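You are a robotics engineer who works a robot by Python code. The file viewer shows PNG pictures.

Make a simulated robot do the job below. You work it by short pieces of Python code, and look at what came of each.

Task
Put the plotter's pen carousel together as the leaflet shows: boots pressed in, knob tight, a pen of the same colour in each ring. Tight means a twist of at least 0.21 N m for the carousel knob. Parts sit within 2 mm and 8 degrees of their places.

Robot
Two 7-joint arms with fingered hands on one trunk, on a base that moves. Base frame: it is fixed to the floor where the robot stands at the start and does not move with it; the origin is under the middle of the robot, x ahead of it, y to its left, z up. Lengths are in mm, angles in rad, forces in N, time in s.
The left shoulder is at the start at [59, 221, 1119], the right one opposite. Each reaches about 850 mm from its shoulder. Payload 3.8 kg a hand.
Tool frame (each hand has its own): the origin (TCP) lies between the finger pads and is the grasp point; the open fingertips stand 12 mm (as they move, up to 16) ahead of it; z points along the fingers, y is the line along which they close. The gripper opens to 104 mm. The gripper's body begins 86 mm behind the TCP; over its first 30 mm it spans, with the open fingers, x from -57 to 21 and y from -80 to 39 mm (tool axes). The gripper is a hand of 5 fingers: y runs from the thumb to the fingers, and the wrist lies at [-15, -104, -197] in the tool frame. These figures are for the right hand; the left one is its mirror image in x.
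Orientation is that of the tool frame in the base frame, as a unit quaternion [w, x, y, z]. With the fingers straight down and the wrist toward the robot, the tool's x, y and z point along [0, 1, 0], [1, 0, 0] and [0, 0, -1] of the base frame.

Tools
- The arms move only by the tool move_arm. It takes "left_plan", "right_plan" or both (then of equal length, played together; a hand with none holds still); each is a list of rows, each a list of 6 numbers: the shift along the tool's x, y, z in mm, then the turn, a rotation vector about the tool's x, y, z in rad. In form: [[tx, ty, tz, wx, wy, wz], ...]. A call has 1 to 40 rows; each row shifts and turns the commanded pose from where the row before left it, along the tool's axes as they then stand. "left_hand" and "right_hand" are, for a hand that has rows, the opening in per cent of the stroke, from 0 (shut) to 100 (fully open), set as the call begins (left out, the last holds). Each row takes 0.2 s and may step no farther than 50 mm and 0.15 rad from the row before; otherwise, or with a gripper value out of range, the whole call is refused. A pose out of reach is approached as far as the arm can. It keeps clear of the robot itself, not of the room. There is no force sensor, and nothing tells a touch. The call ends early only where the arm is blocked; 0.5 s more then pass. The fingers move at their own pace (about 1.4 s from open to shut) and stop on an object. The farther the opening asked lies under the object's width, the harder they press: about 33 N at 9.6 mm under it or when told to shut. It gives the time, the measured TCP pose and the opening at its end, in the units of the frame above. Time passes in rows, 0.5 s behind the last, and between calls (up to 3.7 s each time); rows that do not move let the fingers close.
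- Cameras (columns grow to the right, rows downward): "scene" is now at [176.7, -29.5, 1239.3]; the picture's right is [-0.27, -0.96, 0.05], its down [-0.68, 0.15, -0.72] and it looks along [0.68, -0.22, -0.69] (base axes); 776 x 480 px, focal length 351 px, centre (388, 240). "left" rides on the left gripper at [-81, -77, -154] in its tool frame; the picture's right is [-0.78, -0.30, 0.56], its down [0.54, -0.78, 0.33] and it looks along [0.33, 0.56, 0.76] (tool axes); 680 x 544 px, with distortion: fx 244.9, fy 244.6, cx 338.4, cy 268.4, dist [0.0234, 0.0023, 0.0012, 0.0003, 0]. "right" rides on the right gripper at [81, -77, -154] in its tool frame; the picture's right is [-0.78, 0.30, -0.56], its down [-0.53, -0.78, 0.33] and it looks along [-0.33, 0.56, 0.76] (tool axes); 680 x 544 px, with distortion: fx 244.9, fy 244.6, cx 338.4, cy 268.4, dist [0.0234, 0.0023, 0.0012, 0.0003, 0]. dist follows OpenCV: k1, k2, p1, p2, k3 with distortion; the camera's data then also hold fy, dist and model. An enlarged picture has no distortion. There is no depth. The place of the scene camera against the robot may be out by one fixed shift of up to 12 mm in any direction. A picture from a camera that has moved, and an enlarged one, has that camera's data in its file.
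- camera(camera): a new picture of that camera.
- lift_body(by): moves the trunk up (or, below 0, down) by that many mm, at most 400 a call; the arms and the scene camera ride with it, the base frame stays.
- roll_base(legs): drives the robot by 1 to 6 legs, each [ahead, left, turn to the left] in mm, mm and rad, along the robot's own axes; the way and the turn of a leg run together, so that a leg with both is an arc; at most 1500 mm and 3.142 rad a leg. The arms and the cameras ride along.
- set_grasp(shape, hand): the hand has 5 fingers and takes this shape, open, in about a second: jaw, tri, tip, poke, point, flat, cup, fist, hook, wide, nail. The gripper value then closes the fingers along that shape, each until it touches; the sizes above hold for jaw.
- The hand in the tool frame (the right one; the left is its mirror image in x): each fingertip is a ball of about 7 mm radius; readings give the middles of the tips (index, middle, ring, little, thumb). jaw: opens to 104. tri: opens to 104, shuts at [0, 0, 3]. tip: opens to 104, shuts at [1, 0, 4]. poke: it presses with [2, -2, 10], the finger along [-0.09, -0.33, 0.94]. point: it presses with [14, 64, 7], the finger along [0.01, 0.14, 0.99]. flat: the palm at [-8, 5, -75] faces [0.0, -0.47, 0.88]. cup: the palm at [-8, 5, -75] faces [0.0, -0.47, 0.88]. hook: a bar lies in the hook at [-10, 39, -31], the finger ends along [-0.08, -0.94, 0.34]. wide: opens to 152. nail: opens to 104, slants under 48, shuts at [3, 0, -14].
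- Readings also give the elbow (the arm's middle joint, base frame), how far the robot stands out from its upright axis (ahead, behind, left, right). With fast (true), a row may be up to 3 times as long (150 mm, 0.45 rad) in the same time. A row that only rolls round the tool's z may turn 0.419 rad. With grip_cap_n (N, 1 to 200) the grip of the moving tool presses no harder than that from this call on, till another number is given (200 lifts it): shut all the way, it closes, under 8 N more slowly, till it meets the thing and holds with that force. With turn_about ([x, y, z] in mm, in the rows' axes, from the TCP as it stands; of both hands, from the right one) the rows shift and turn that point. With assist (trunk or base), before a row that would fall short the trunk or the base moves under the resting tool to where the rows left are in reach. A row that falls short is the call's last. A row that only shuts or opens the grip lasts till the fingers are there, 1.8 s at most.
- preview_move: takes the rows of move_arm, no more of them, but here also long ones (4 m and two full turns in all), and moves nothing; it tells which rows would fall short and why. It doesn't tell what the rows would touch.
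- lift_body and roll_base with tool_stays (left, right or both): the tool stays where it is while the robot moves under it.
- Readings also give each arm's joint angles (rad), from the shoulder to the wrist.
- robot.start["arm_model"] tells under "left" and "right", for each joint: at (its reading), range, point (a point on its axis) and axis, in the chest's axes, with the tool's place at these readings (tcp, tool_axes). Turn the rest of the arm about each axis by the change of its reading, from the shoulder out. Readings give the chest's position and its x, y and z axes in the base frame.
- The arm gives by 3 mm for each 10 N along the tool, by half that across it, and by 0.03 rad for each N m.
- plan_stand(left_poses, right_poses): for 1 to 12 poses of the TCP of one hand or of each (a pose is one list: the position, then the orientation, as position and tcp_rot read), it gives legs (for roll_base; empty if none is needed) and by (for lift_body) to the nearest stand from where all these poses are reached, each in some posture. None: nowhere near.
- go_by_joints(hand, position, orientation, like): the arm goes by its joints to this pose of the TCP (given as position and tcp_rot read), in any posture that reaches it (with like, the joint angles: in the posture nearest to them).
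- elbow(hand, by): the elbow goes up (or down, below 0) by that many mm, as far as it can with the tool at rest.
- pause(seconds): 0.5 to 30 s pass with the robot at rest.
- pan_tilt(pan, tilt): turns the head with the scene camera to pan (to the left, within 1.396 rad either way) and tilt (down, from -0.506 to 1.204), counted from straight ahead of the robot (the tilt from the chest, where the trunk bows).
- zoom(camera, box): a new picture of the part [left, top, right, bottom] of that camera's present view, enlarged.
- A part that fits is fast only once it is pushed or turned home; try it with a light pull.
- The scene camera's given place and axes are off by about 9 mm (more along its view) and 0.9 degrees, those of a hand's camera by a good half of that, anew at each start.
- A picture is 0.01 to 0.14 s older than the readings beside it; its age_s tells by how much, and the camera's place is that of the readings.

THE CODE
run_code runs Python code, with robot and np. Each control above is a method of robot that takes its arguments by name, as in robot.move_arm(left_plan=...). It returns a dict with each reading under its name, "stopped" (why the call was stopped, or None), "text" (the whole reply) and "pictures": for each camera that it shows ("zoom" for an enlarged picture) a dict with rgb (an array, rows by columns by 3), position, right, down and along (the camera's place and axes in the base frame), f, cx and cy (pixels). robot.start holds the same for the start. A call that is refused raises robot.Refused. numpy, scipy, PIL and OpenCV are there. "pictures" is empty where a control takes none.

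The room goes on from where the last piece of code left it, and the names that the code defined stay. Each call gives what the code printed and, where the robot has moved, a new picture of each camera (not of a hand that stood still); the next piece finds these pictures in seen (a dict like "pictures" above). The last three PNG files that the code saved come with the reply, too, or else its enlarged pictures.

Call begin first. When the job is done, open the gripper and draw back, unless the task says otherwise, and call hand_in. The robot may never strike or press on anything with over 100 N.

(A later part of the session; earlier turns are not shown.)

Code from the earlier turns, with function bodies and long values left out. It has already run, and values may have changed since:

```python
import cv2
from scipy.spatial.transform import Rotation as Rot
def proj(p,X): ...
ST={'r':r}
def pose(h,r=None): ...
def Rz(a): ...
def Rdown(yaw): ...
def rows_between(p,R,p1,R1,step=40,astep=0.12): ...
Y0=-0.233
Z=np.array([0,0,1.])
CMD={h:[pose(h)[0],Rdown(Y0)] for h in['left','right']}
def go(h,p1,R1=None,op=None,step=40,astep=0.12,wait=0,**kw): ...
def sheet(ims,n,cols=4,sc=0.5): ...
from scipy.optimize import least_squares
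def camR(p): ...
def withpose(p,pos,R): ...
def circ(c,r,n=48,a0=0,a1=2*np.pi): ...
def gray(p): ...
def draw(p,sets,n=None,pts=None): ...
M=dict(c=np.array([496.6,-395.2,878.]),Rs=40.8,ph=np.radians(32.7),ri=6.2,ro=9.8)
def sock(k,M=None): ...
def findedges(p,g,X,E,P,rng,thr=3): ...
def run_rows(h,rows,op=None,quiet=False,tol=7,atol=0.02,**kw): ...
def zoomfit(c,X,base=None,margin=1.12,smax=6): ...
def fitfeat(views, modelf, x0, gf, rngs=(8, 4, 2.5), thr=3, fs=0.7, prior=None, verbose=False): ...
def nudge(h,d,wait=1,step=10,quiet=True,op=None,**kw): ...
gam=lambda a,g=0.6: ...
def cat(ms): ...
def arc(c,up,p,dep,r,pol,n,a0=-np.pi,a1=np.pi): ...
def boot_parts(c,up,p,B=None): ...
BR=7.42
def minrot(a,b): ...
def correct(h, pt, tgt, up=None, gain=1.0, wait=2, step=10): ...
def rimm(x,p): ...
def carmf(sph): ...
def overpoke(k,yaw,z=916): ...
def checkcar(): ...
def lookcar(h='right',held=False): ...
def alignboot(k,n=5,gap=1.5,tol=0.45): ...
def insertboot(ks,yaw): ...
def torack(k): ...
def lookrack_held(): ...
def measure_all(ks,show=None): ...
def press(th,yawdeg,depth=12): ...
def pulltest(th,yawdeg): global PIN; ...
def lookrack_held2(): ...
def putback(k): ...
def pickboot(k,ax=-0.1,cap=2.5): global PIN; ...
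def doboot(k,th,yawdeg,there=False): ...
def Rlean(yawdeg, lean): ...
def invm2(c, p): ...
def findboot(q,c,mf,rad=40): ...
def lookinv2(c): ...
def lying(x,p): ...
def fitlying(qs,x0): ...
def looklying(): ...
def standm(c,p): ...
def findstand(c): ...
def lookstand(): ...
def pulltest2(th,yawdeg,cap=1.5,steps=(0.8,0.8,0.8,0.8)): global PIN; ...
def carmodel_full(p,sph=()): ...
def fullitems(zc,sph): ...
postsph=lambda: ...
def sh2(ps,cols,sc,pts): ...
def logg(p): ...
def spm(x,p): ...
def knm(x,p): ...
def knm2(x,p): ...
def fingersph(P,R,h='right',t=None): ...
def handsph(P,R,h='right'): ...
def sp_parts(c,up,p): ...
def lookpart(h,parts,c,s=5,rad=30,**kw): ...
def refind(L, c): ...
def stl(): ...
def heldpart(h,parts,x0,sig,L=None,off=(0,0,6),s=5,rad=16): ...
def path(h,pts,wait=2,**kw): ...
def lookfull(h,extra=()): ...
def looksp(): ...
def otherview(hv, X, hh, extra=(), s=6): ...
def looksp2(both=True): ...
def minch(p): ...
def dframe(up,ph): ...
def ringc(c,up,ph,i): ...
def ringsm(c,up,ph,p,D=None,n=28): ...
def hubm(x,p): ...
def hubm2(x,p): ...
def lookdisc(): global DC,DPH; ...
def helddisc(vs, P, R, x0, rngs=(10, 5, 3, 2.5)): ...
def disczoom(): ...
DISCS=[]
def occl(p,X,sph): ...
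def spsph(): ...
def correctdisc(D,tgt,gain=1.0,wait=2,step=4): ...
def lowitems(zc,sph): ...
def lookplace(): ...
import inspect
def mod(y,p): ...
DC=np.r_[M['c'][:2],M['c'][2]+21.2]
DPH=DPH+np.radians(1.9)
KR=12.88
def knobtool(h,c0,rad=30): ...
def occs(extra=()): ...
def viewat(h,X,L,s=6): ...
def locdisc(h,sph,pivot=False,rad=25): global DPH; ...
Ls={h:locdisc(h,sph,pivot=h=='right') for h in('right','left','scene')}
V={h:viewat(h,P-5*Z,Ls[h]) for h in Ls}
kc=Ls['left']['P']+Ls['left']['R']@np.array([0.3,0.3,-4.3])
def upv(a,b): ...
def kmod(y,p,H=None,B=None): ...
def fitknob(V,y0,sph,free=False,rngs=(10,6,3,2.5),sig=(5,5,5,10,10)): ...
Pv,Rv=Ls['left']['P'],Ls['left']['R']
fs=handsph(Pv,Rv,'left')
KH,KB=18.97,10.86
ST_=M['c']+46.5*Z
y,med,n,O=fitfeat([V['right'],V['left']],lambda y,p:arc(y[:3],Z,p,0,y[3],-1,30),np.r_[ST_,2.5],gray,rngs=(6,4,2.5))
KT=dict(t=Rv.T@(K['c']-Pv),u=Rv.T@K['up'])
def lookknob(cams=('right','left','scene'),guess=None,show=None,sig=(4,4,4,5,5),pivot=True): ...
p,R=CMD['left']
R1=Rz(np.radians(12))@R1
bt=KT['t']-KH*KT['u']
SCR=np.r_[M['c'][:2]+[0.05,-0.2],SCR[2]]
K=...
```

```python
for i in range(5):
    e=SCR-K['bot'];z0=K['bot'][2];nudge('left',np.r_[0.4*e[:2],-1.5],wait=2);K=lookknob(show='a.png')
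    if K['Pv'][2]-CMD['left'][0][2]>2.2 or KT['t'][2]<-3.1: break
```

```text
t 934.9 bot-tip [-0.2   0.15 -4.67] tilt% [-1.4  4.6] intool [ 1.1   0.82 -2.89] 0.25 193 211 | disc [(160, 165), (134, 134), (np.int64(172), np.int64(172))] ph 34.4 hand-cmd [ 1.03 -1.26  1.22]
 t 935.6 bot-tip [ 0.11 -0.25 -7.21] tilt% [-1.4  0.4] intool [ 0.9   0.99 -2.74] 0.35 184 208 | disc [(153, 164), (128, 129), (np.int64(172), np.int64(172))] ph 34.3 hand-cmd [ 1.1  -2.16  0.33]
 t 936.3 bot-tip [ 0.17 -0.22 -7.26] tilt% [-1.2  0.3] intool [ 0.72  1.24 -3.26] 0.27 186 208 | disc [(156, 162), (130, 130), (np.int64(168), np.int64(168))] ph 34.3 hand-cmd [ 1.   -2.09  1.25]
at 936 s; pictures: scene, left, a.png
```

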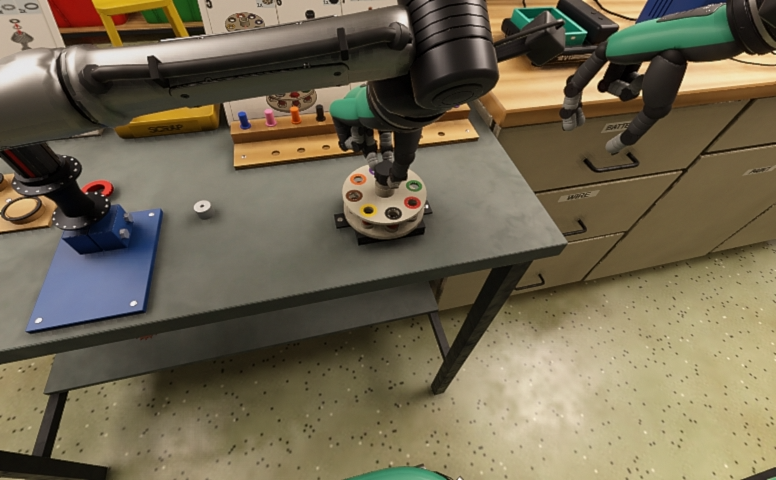

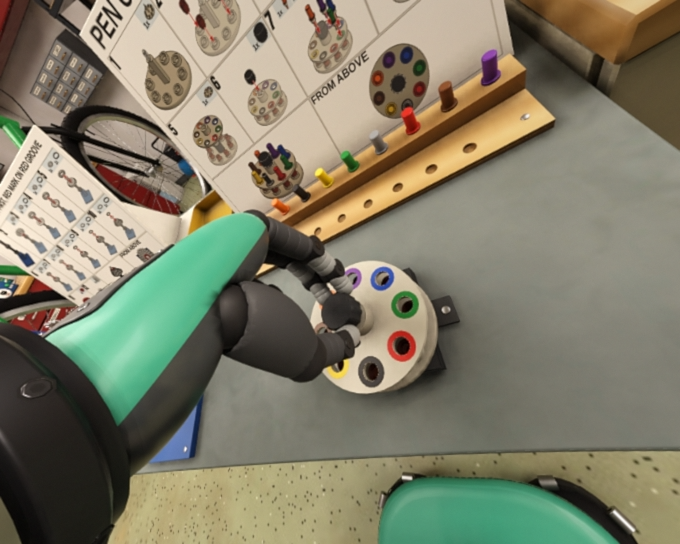

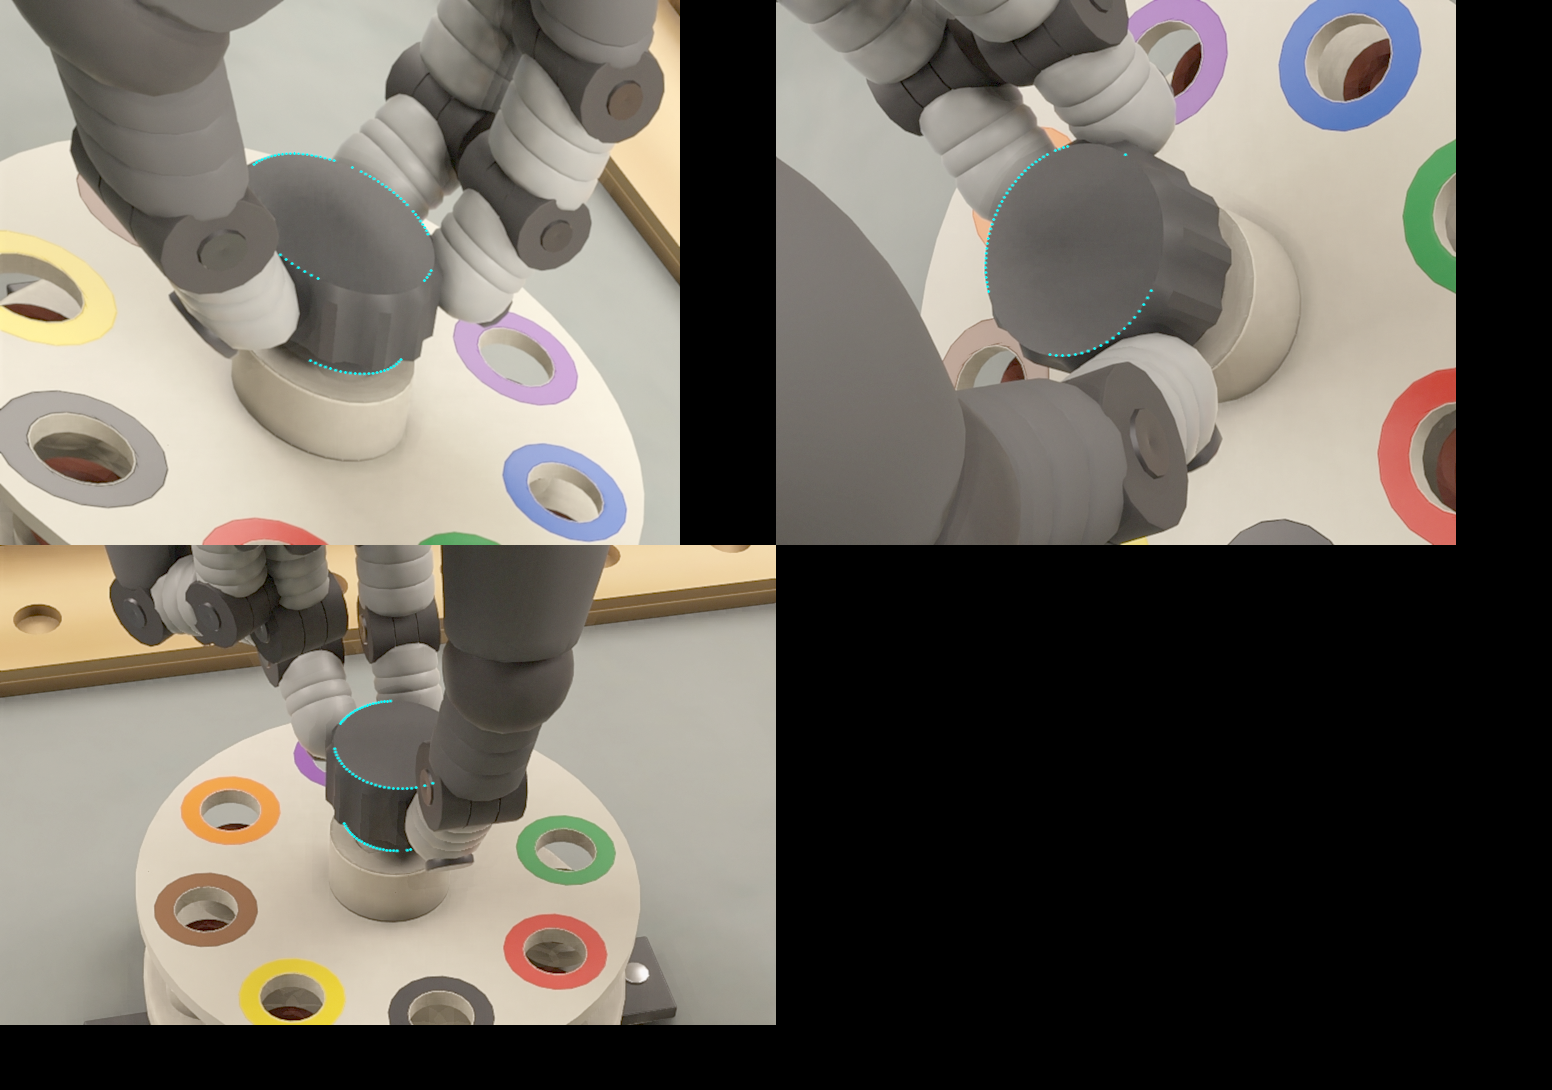

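```python
def yawof(h): R=CMD[h][1];return np.degrees((np.arctan2(R[1,1],R[0,1])-Y0+np.pi)%(2*np.pi)-np.pi)
def turn(h,ddeg,piv,d=(0,0,0),astep=0.12,wait=2,**kw):
    # piv: pivot in the tool frame; d: extra world shift spread over the turn
    p,R=CMD[h];c=p+R@piv;n=max(1,int(np.ceil(abs(np.radians(ddeg))/astep)));rows=[];p0,R0_=p,R
    for i in range(1,n+1):
        R1=Rz(np.radians(ddeg)*i/n)@R;p1=c+np.array(d)*i/n-R1@piv
        rows+=rows_between(p0,R0_,p1,R1,50,0.149);p0,R0_=p1,R1
    return run_rows(h,rows+[[0.]*6]*wait,quiet=True,**kw)
ERR=[]
for i in range(5):
    e=SCR[:2]-K['c'][:2]
    turn('left',-25,KT['t'],np.r_[0.7*e,-0.1]);K=lookknob(show='a.png');print('yaw',round(yawof('left')),np.round(ST['r']['left_joint angles'],2))
    ERR.append((yawof('left'),K['Pv']-CMD['left'][0]))
    if np.abs(K['y'][3:5]).max()>7 or K['inl']<0.5*K['n']: break
```

```text
t 937.8 bot-tip [ 0.16 -0.19 -7.35] tilt% [-1.2  0.5] intool [ 0.05  1.28 -3.24] 0.34 180 189 | disc [(151, 157), (130, 130), (np.int64(191), np.int64(191))] ph 34.1 hand-cmd [ 1.2  -1.51  1.27]
yaw -13 [ 1.7   0.22 -1.46  1.78  0.92 -1.49  1.34]
 t 939.1 bot-tip [-0.18 -0.18 -7.14] tilt% [-0.5  1.5] intool [ 0.3   0.89 -3.56] 0.29 200 252 | disc [(101, 154), (117, 129), (np.int64(174), np.int64(174))] ph 34.1 hand-cmd [ 0.99 -1.84  1.27]
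yaw -38 [ 1.68  0.32 -1.43  1.79  1.07 -1.23  0.86]
 t 940.4 bot-tip [-0.05 -0.06 -7.38] tilt% [-0.5  0. ] intool [ 0.88  1.28 -3.45] 0.3 235 276 | disc [(138, 164), (127, 134), (np.int64(166), np.int64(166))] ph 34.2 hand-cmd [ 0.28 -1.71  1.25]
yaw -63 [ 1.62  0.36 -1.36  1.7   1.35 -1.09  0.25]
 t 941.7 bot-tip [-0.17 -0.11 -7.4 ] tilt% [-0.2  0.5] intool [ 0.91  1.36 -3.09] 0.22 220 253 | disc [(134, 160), (122, 132), (np.int64(160), np.int64(160))] ph 34.6 hand-cmd [ 0.13 -1.62  1.68]
yaw -88 [ 1.58  0.29 -1.29  1.49  1.66 -1.18 -0.39]
 t 943.1 bot-tip [-0.14 -0.38 -7.59] tilt% [0.5 2.4] intool [ 1.38  1.53 -2.9 ] 0.34 143 192 | disc [(137, 168), (118, 128), (np.int64(169), np.int64(169))] ph 34.7 hand-cmd [-0.14 -1.11  1.79]
yaw -113 [ 1.58  0.15 -1.25  1.22  1.85 -1.41 -0.92]
at 943 s; pictures: scene, left, a.png
```

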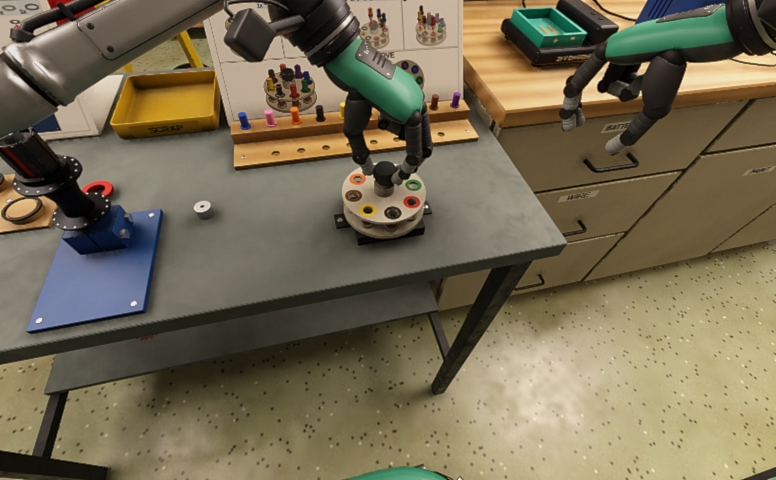

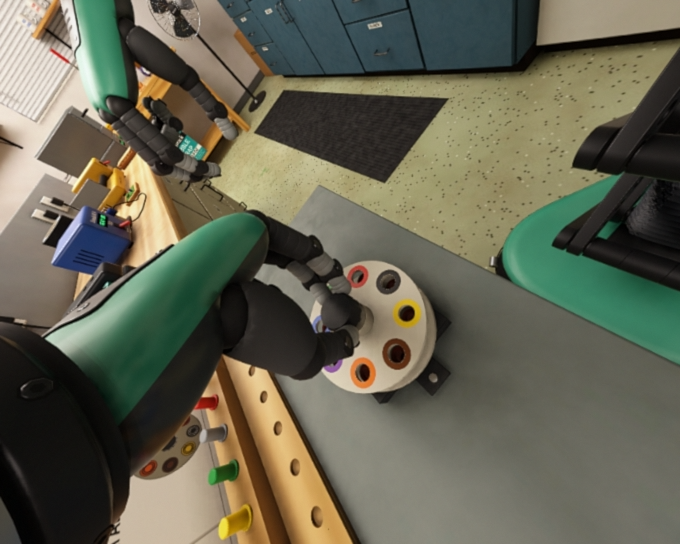

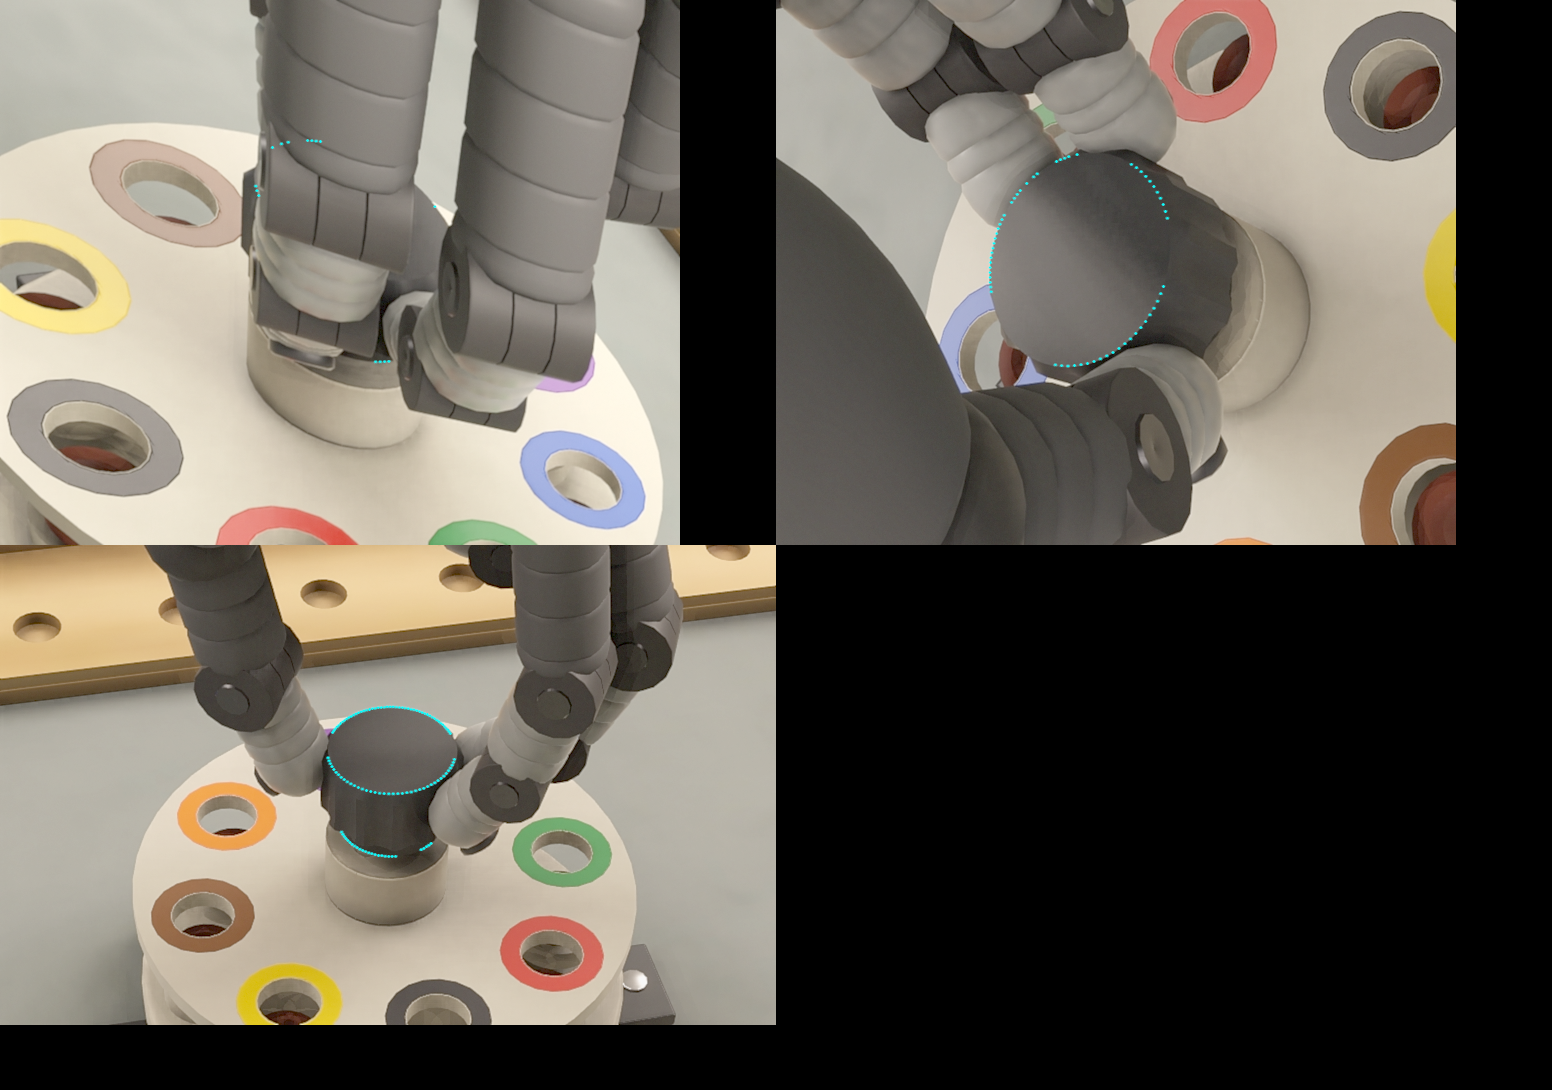

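```python
KC=K['c'].copy();GP=np.array([0.4,1.0,-3.6])
def herr(y): return np.array([np.interp(y,[-125,12],[-0.2,1.1]),np.interp(y,[-125,12],[-1.2,-2.1]),np.interp(y,[-125,12],[1.4,1.1])])
OFF=np.zeros(3)
def kpose(y,top):
    R=Rdown(Y0+np.radians(y));return np.r_[SCR[:2],top]-R@GP-herr(y)+OFF,R
def sweep(y1,top,astep=7.5,wait=2,**kw):
    y0=yawof('left');p0,R0_=CMD['left'];n=max(1,int(np.ceil(abs(y1-y0)/astep)));rows=[]
    pa,Ra=kpose(y0,top);dp=p0-pa;dr=Rot.from_matrix(R0_@Ra.T).as_rotvec()
    for i in range(1,n+1):
        s=i/n;p1,R1=kpose(y0+(y1-y0)*s,top);p1=p1+dp*(1-s);R1=Rot.from_rotvec(dr*(1-s)).as_matrix()@R1
        rows+=rows_between(p0,R0_,p1,R1,50,0.149);p0,R0_=p1,R1
    return run_rows('left',rows+[[0.]*6]*wait,quiet=True,**kw)
run_rows('left',[[0.]*6]*3,op=40,quiet=True)
sweep(12,KC[2])
K=lookknob(guess=KC,show='a.png',sig=(1,1,2,2,2));print(ST['r']['left_fingertips'])
```

```text
t 948.8 bot-tip [ 0.09 -0.29 -7.66] tilt% [-0.9  0.7] intool [ 0.08  2.07 -3.14] 0.38 234 260 | disc [(153, 156), (135, 138), (np.int64(162), np.int64(162))] ph 34.7 hand-cmd [-0.03 -1.94  1.49]
[[-8.8, 26.4, 4.3], [8.9, 27.6, 3.5], [24.6, -6.6, -55.3], [36.6, -7.6, -62.2], [0.4, -29.5, 3.0]]
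at 949 s; pictures: scene, left, a.png
```

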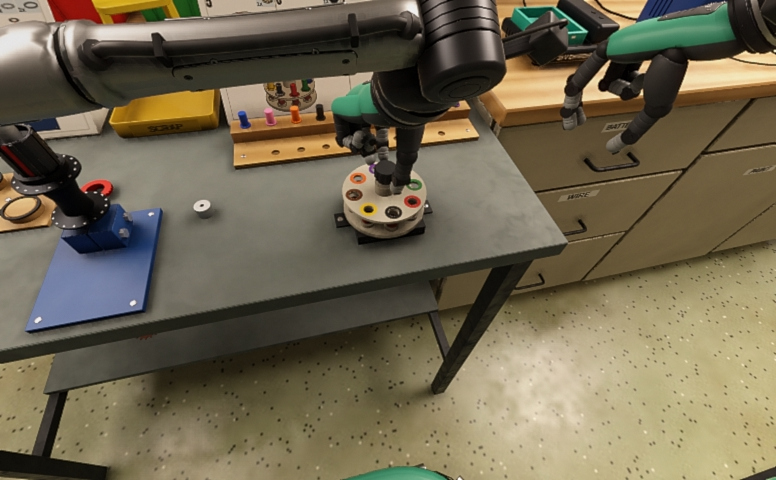

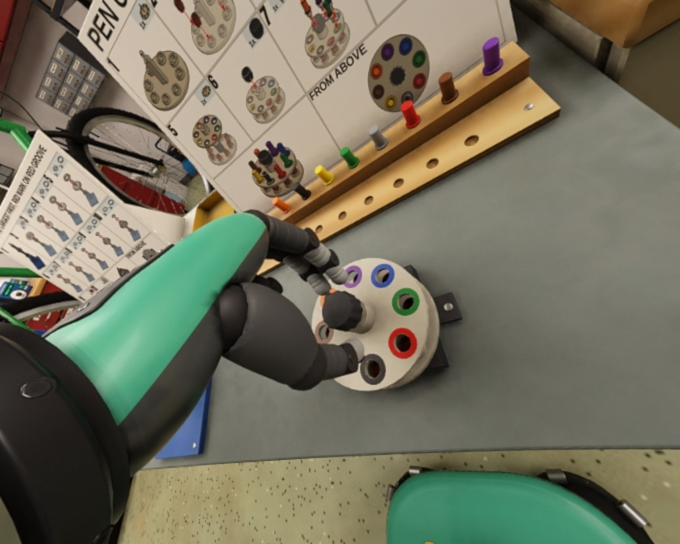

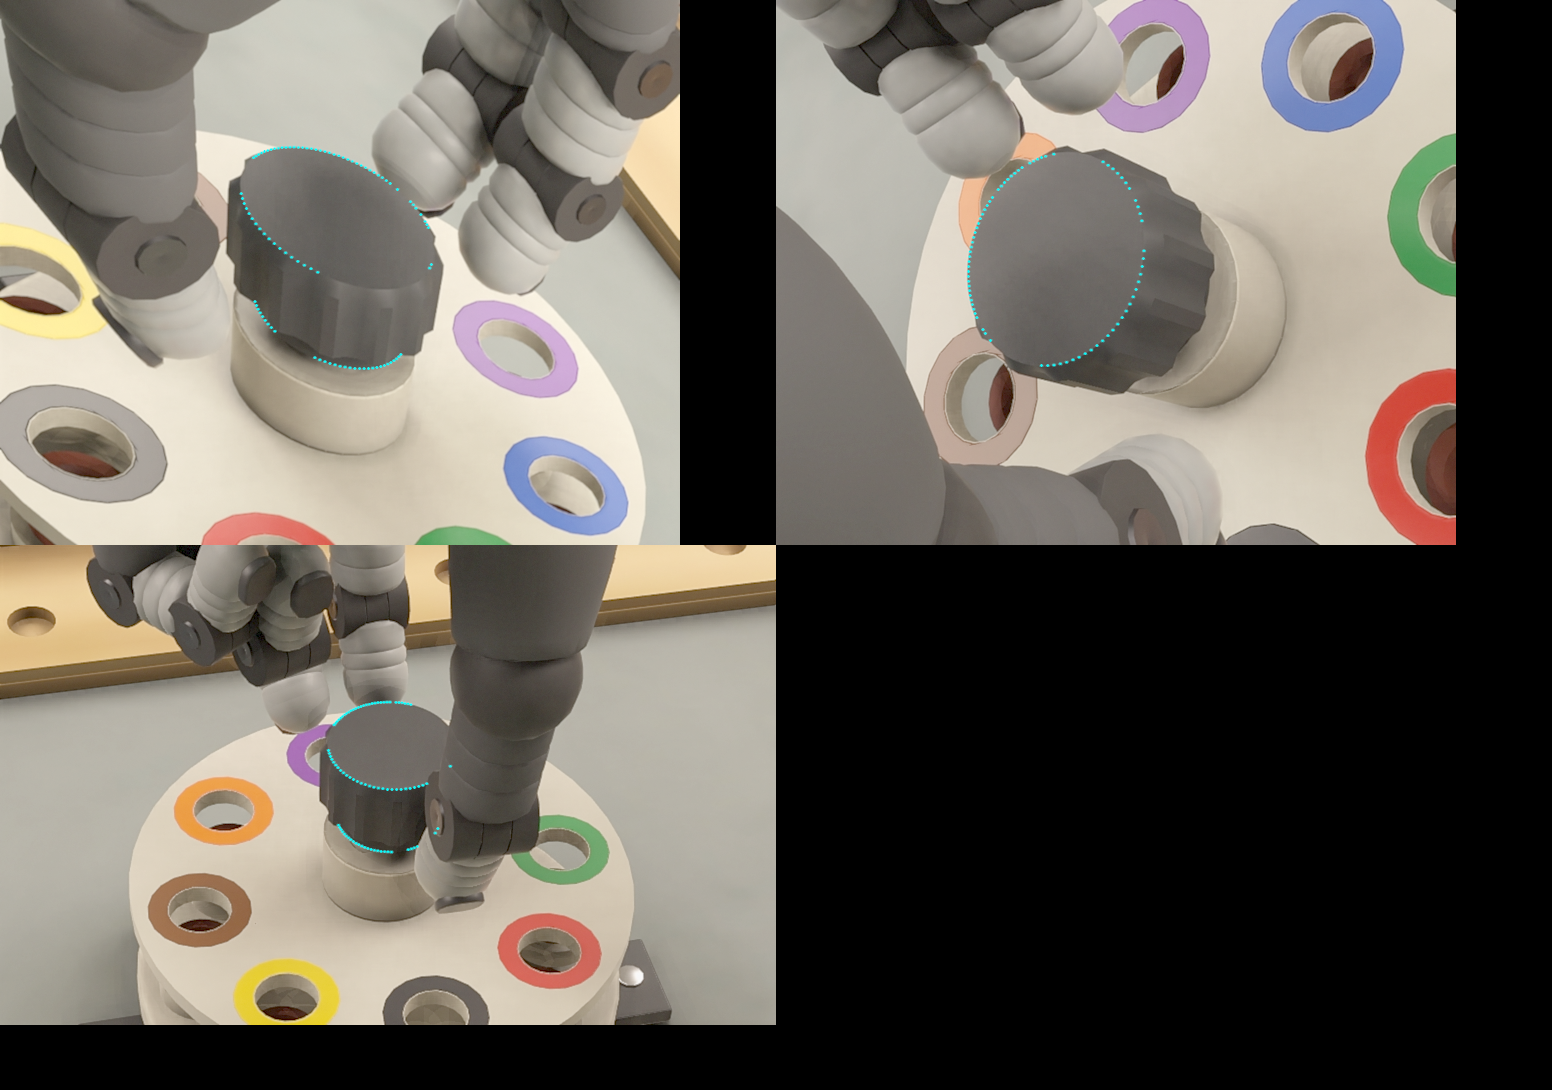

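```python
HIST=[K['bot'][2]-SCR[2]]
def stroke(cap=7,y1=-123):
    global K,KC
    e=K['Rv']@(K['t']-GP)
    if np.linalg.norm(e[:2])>0.8: nudge('left',0.7*e,wait=1)
    r=run_rows('left',[[0.]*6]*4,op=0,quiet=True,grip_cap_n=cap);o=r['left_opening']
    r=sweep(y1,K['c'][2]-0.7,wait=1);o2=r['left_opening']
    run_rows('left',[[0.]*6]*2,op=40,quiet=True)
    sweep(12,K['c'][2]-0.5,astep=8.4)
    K=lookknob(guess=np.r_[SCR[:2],K['c'][2]-0.4],show='a.png',sig=(1,1,2,2,2));HIST.append(K['bot'][2]-SCR[2]);print('   open',o,o2,'dz',round(HIST[-1]-HIST[-2],2))
for i in range(3):
    stroke()
    if HIST[-1]-HIST[-2]>-0.2: break
```

```text
t 961.6 bot-tip [ 0.16 -0.29 -8.14] tilt% [-0.8  0.6] intool [-0.12  2.63 -1.51] 0.37 226 258 | disc [(153, 155), (136, 137), (np.int64(162), np.int64(162))] ph 33.5 hand-cmd [-0.5  -1.75  3.21]
   open 22.2 21.1 dz -0.48
 t 974.9 bot-tip [ 0.13 -0.26 -8.59] tilt% [-0.8  0.8] intool [ 0.12  1.62 -3.31] 0.35 210 229 | disc [(151, 153), (132, 133), (np.int64(161), np.int64(161))] ph 34.0 hand-cmd [ 0.46 -1.95  1.45]
   open 21.8 22.7 dz -0.44
 t 987.2 bot-tip [ 0.02 -0.26 -8.99] tilt% [-0.8  0.7] intool [ 0.72  1.81 -2.78] 0.33 217 239 | disc [(151, 152), (133, 134), (np.int64(161), np.int64(161))] ph 34.1 hand-cmd [ 0.16 -2.55  2.02]
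   open 20.7 21.3 dz -0.4
at 987 s; pictures: scene, a.png
```

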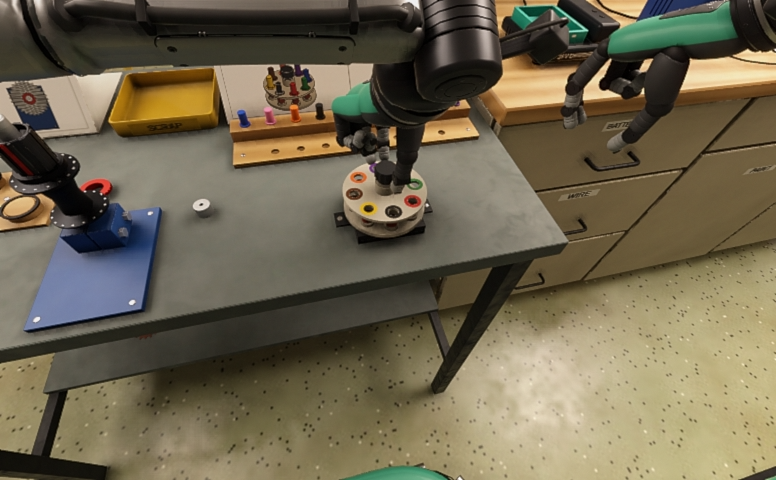

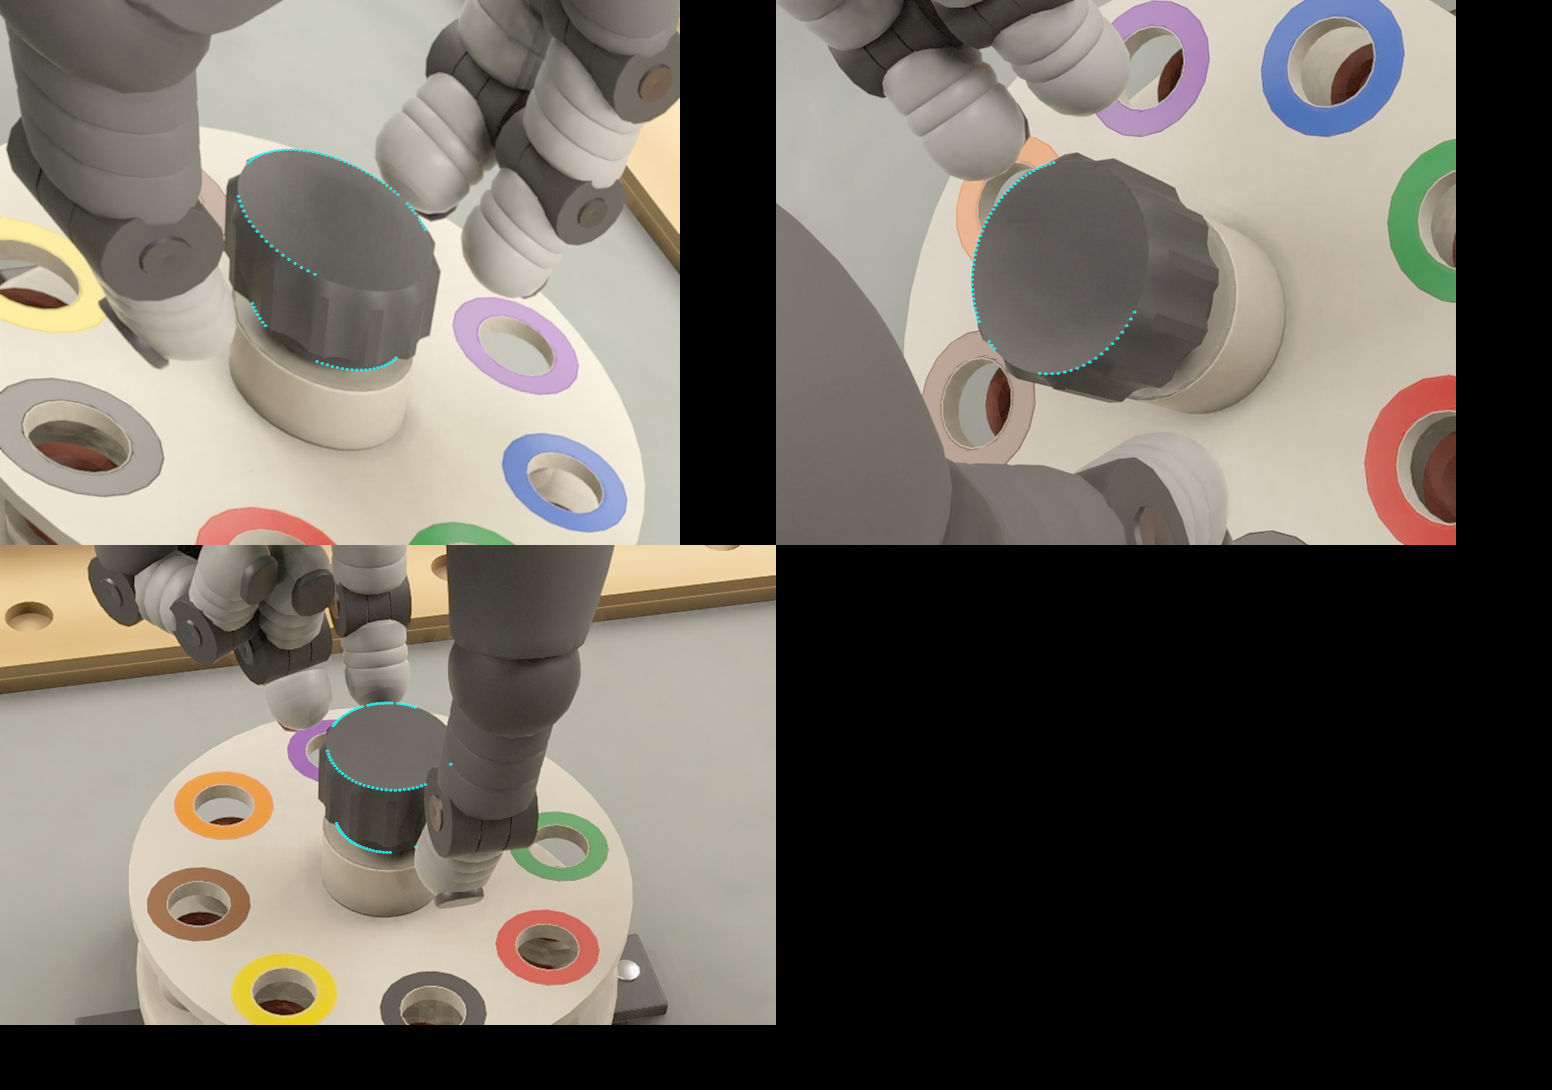

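```python
for i in range(4):
    stroke()
    if HIST[-1]-HIST[-2]>-0.25: break
p=K['V'][0]
sheet([cv2.resize(gam(v['rgb'],0.45)[100:460,170:530] if v['cam']!='scene' else gam(v['rgb'],0.45)[100:400,240:540],(720,720),interpolation=cv2.INTER_CUBIC) for v in K['V']],'b.png',2,1.0)
```

```text
t 999.5 bot-tip [ 0.15 -0.24 -9.52] tilt% [-0.8  0.7] intool [-0.16  2.13 -1.99] 0.41 212 235 | disc [(155, 157), (137, 138), (np.int64(161), np.int64(161))] ph 34.4 hand-cmd [-0.02 -1.65  2.69]
   open 22.5 20.8 dz -0.53
 t 1011.8 bot-tip [ 0.04 -0.28 -9.91] tilt% [-0.8  0.8] intool [ 0.72  1.84 -4.07] 0.33 224 244 | disc [(149, 151), (134, 135), (np.int64(162), np.int64(162))] ph 34.3 hand-cmd [ 0.14 -2.56  0.75]
   open 21.3 21.6 dz -0.39
 t 1024.3 bot-tip [  0.11  -0.21 -10.39] tilt% [-0.8  0.8] intool [ 1.12  0.81 -4.9 ] 0.41 222 255 | disc [(146, 149), (130, 131), (np.int64(159), np.int64(159))] ph 34.9 hand-cmd [ 1.24 -2.93 -0.18]
   open 21.0 22.0 dz -0.48
 t 1036.2 bot-tip [  0.    -0.24 -10.83] tilt% [-0.9  0.9] intool [-0.03  1.27 -5.75] 0.32 221 247 | disc [(146, 147), (132, 132), (np.int64(157), np.int64(157))] ph 35.7 hand-cmd [ 0.7  -1.78 -0.99]
   open 20.6 22.4 dz -0.44
at 1036 s; pictures: scene, left, a.png, b.png
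```

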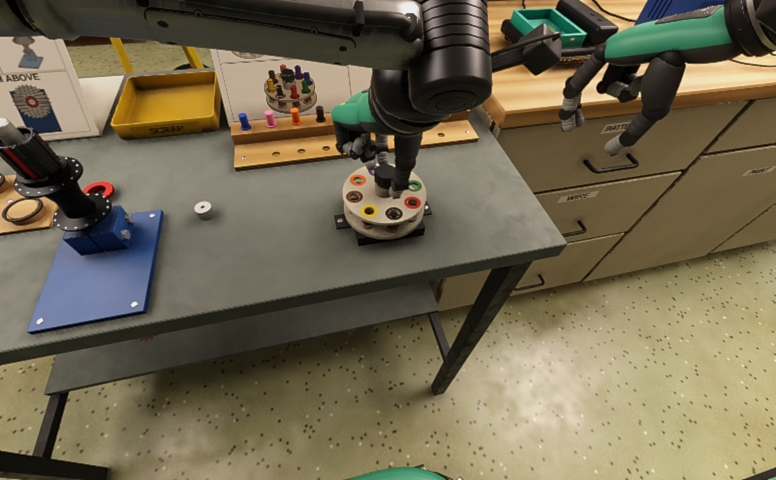

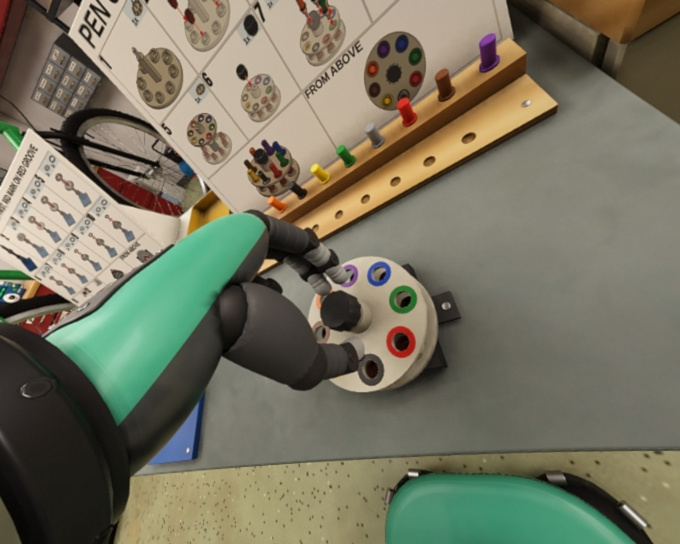

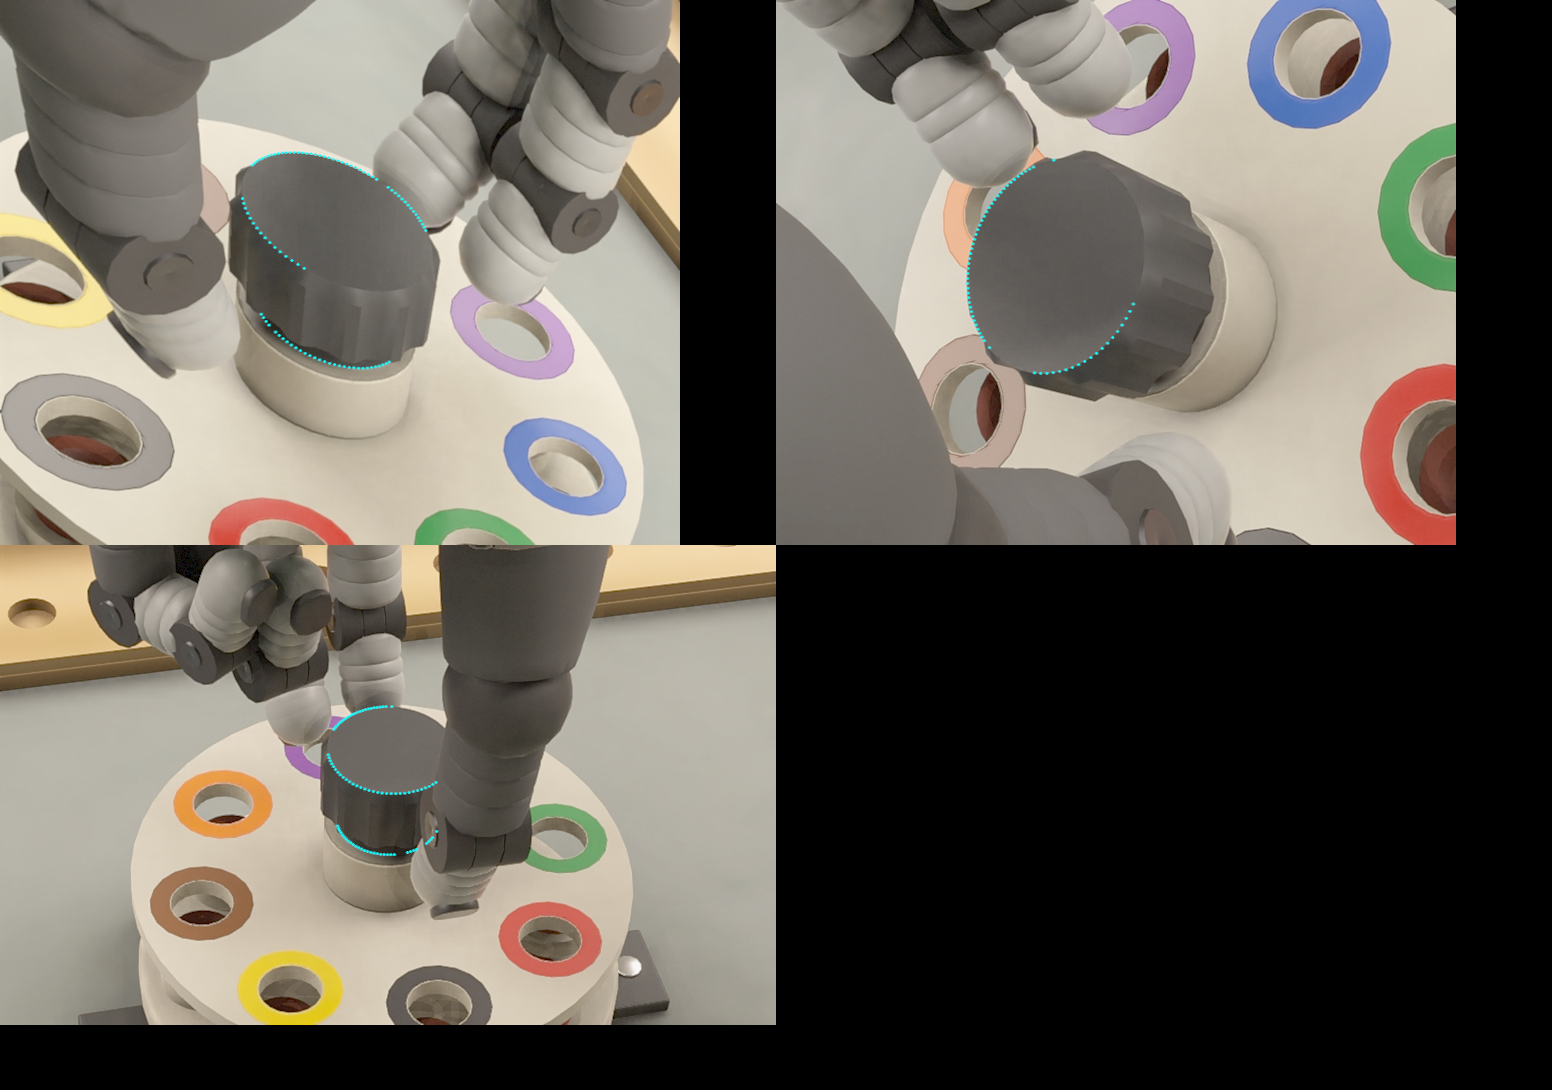

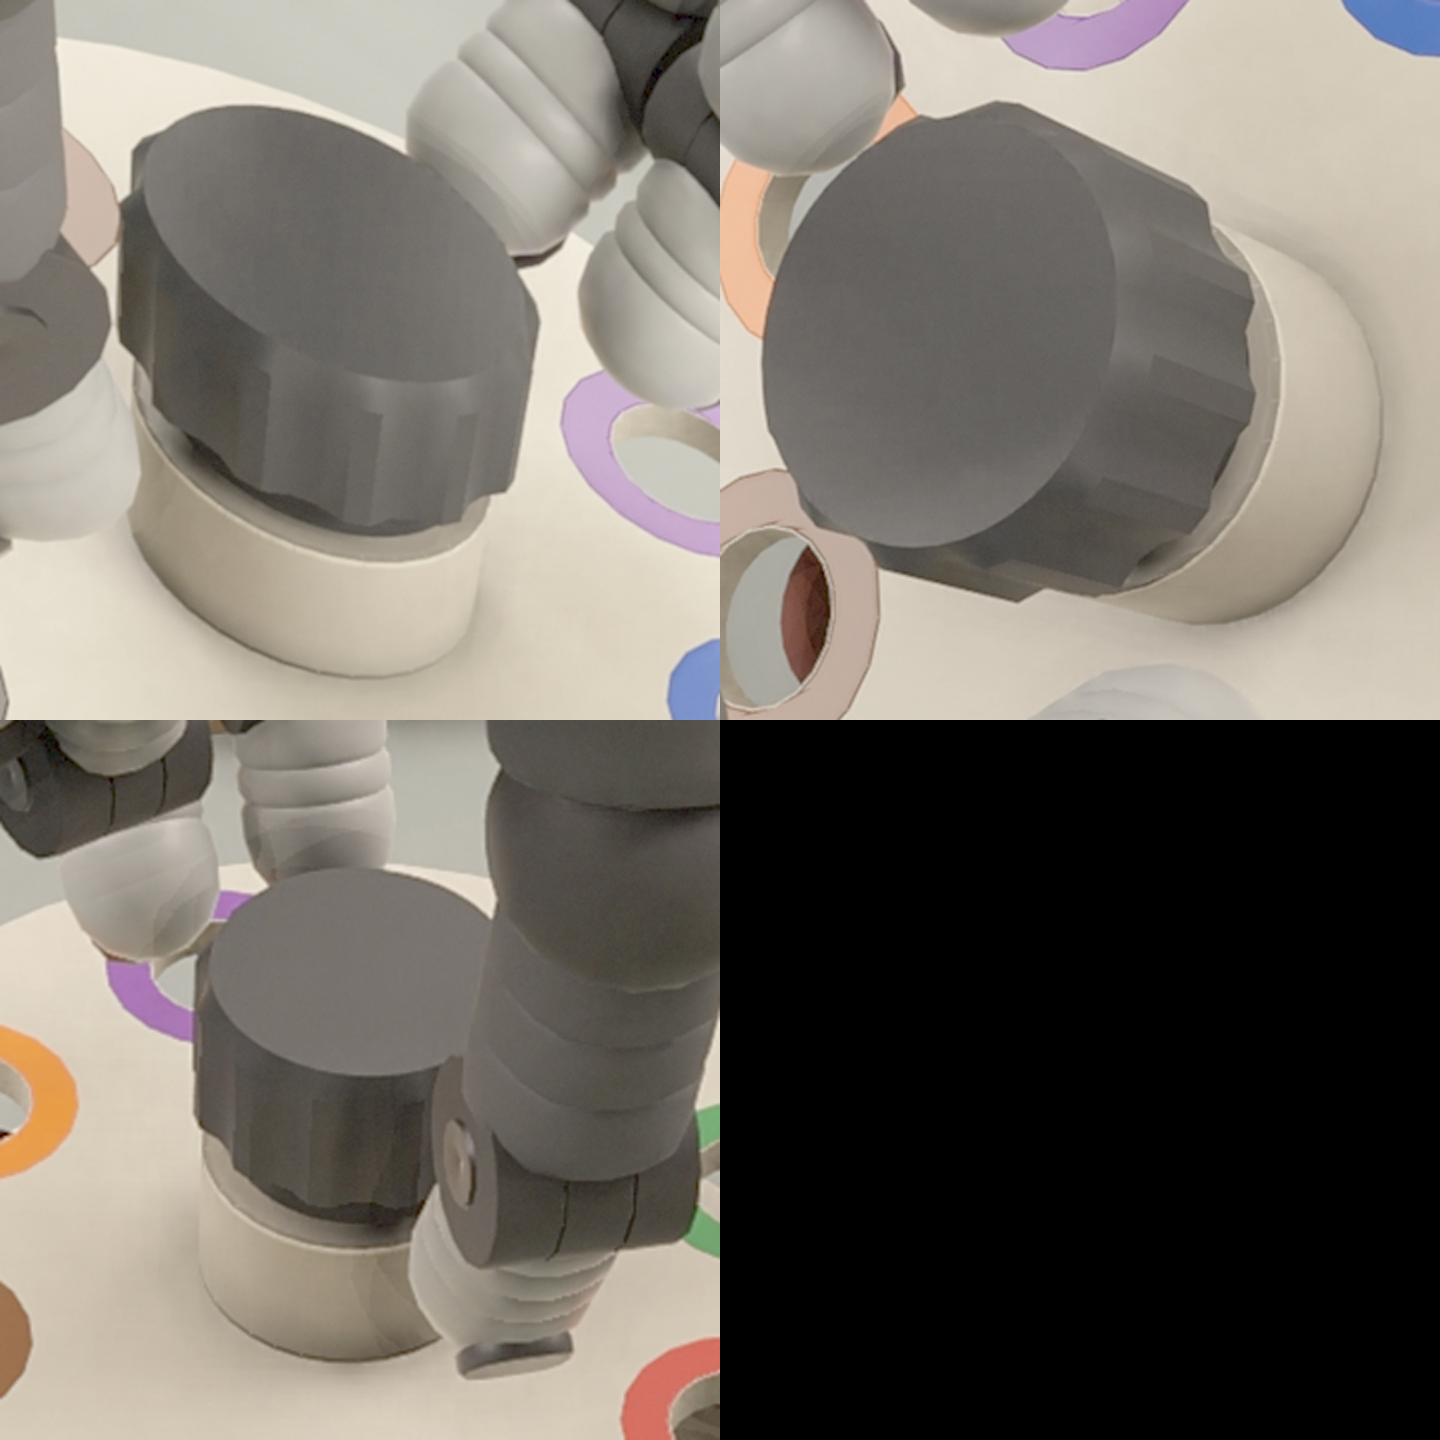

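```python
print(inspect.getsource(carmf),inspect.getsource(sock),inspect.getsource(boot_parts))
sph=occs([(K['c']-7*Z,16)])
def basefit(cams=('right','scene','left'),show=None):
    sph=occs([(K['c']-7*Z,16)]);V=[]
    for h in cams:
        L=locdisc(h,sph,pivot=h=='right');q=L['qs'][0]
        z=zoomfit(h,np.vstack([circ(M['c']-5*Z,55,16)[0],circ(DC,53,16)[0]]),None,1.05 if h!='scene' else 1.25);V.append(withpose(z,q['position'],camR(q)))
    return V
V=basefit()
def bm(y,p):
    cs=[np.r_[M['c'][:2]+y[:2]+40*np.array([np.cos(y[2]/40+M['ph']+k*np.pi/4),np.sin(y[2]/40+M['ph']+k*np.pi/4)]),888.+y[3]] for k in range(8)]
    return cat([arc(c,Z,p,0,BR,1,24,np.pi-1.45,np.pi+1.45) for c in cs])
DISCS[:]=[(DC,55.5)]
ims=[]
for p in V:
    m=bm(np.zeros(4),p);ok=occl(p,m[0],sph);X2=np.vstack([circ(sock(k),9.6,24)[0] for k in range(8)]);ok2=occl(p,X2,sph)
    ims.append(gam(draw(p,[m[0][ok],X2[ok2],np.vstack([circ(np.r_[sock(k)[:2],897.15],5,16)[0] for k in range(8)])]),0.6))
DISCS[:]=[]
sheet(ims,'a.png',2,1.0);print(np.degrees(M['ph']),np.degrees(DPH-3*np.pi/4))
```

```text
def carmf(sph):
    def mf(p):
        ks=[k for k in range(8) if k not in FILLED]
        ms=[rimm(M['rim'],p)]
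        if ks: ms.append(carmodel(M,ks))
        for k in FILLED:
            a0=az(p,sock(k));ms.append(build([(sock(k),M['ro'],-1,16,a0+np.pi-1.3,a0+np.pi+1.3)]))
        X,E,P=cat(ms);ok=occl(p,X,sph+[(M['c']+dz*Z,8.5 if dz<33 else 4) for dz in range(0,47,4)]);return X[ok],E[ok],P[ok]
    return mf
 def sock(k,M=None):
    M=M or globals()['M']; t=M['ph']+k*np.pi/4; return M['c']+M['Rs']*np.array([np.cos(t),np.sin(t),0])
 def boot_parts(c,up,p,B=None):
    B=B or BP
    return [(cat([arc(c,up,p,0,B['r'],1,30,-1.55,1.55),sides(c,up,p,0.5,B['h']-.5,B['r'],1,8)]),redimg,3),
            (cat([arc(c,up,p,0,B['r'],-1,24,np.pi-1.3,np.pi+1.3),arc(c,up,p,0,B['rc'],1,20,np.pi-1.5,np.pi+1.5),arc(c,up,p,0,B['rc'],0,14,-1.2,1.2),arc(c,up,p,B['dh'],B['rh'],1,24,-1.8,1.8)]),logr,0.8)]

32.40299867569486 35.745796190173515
at 1036 s; pictures: a.png
```

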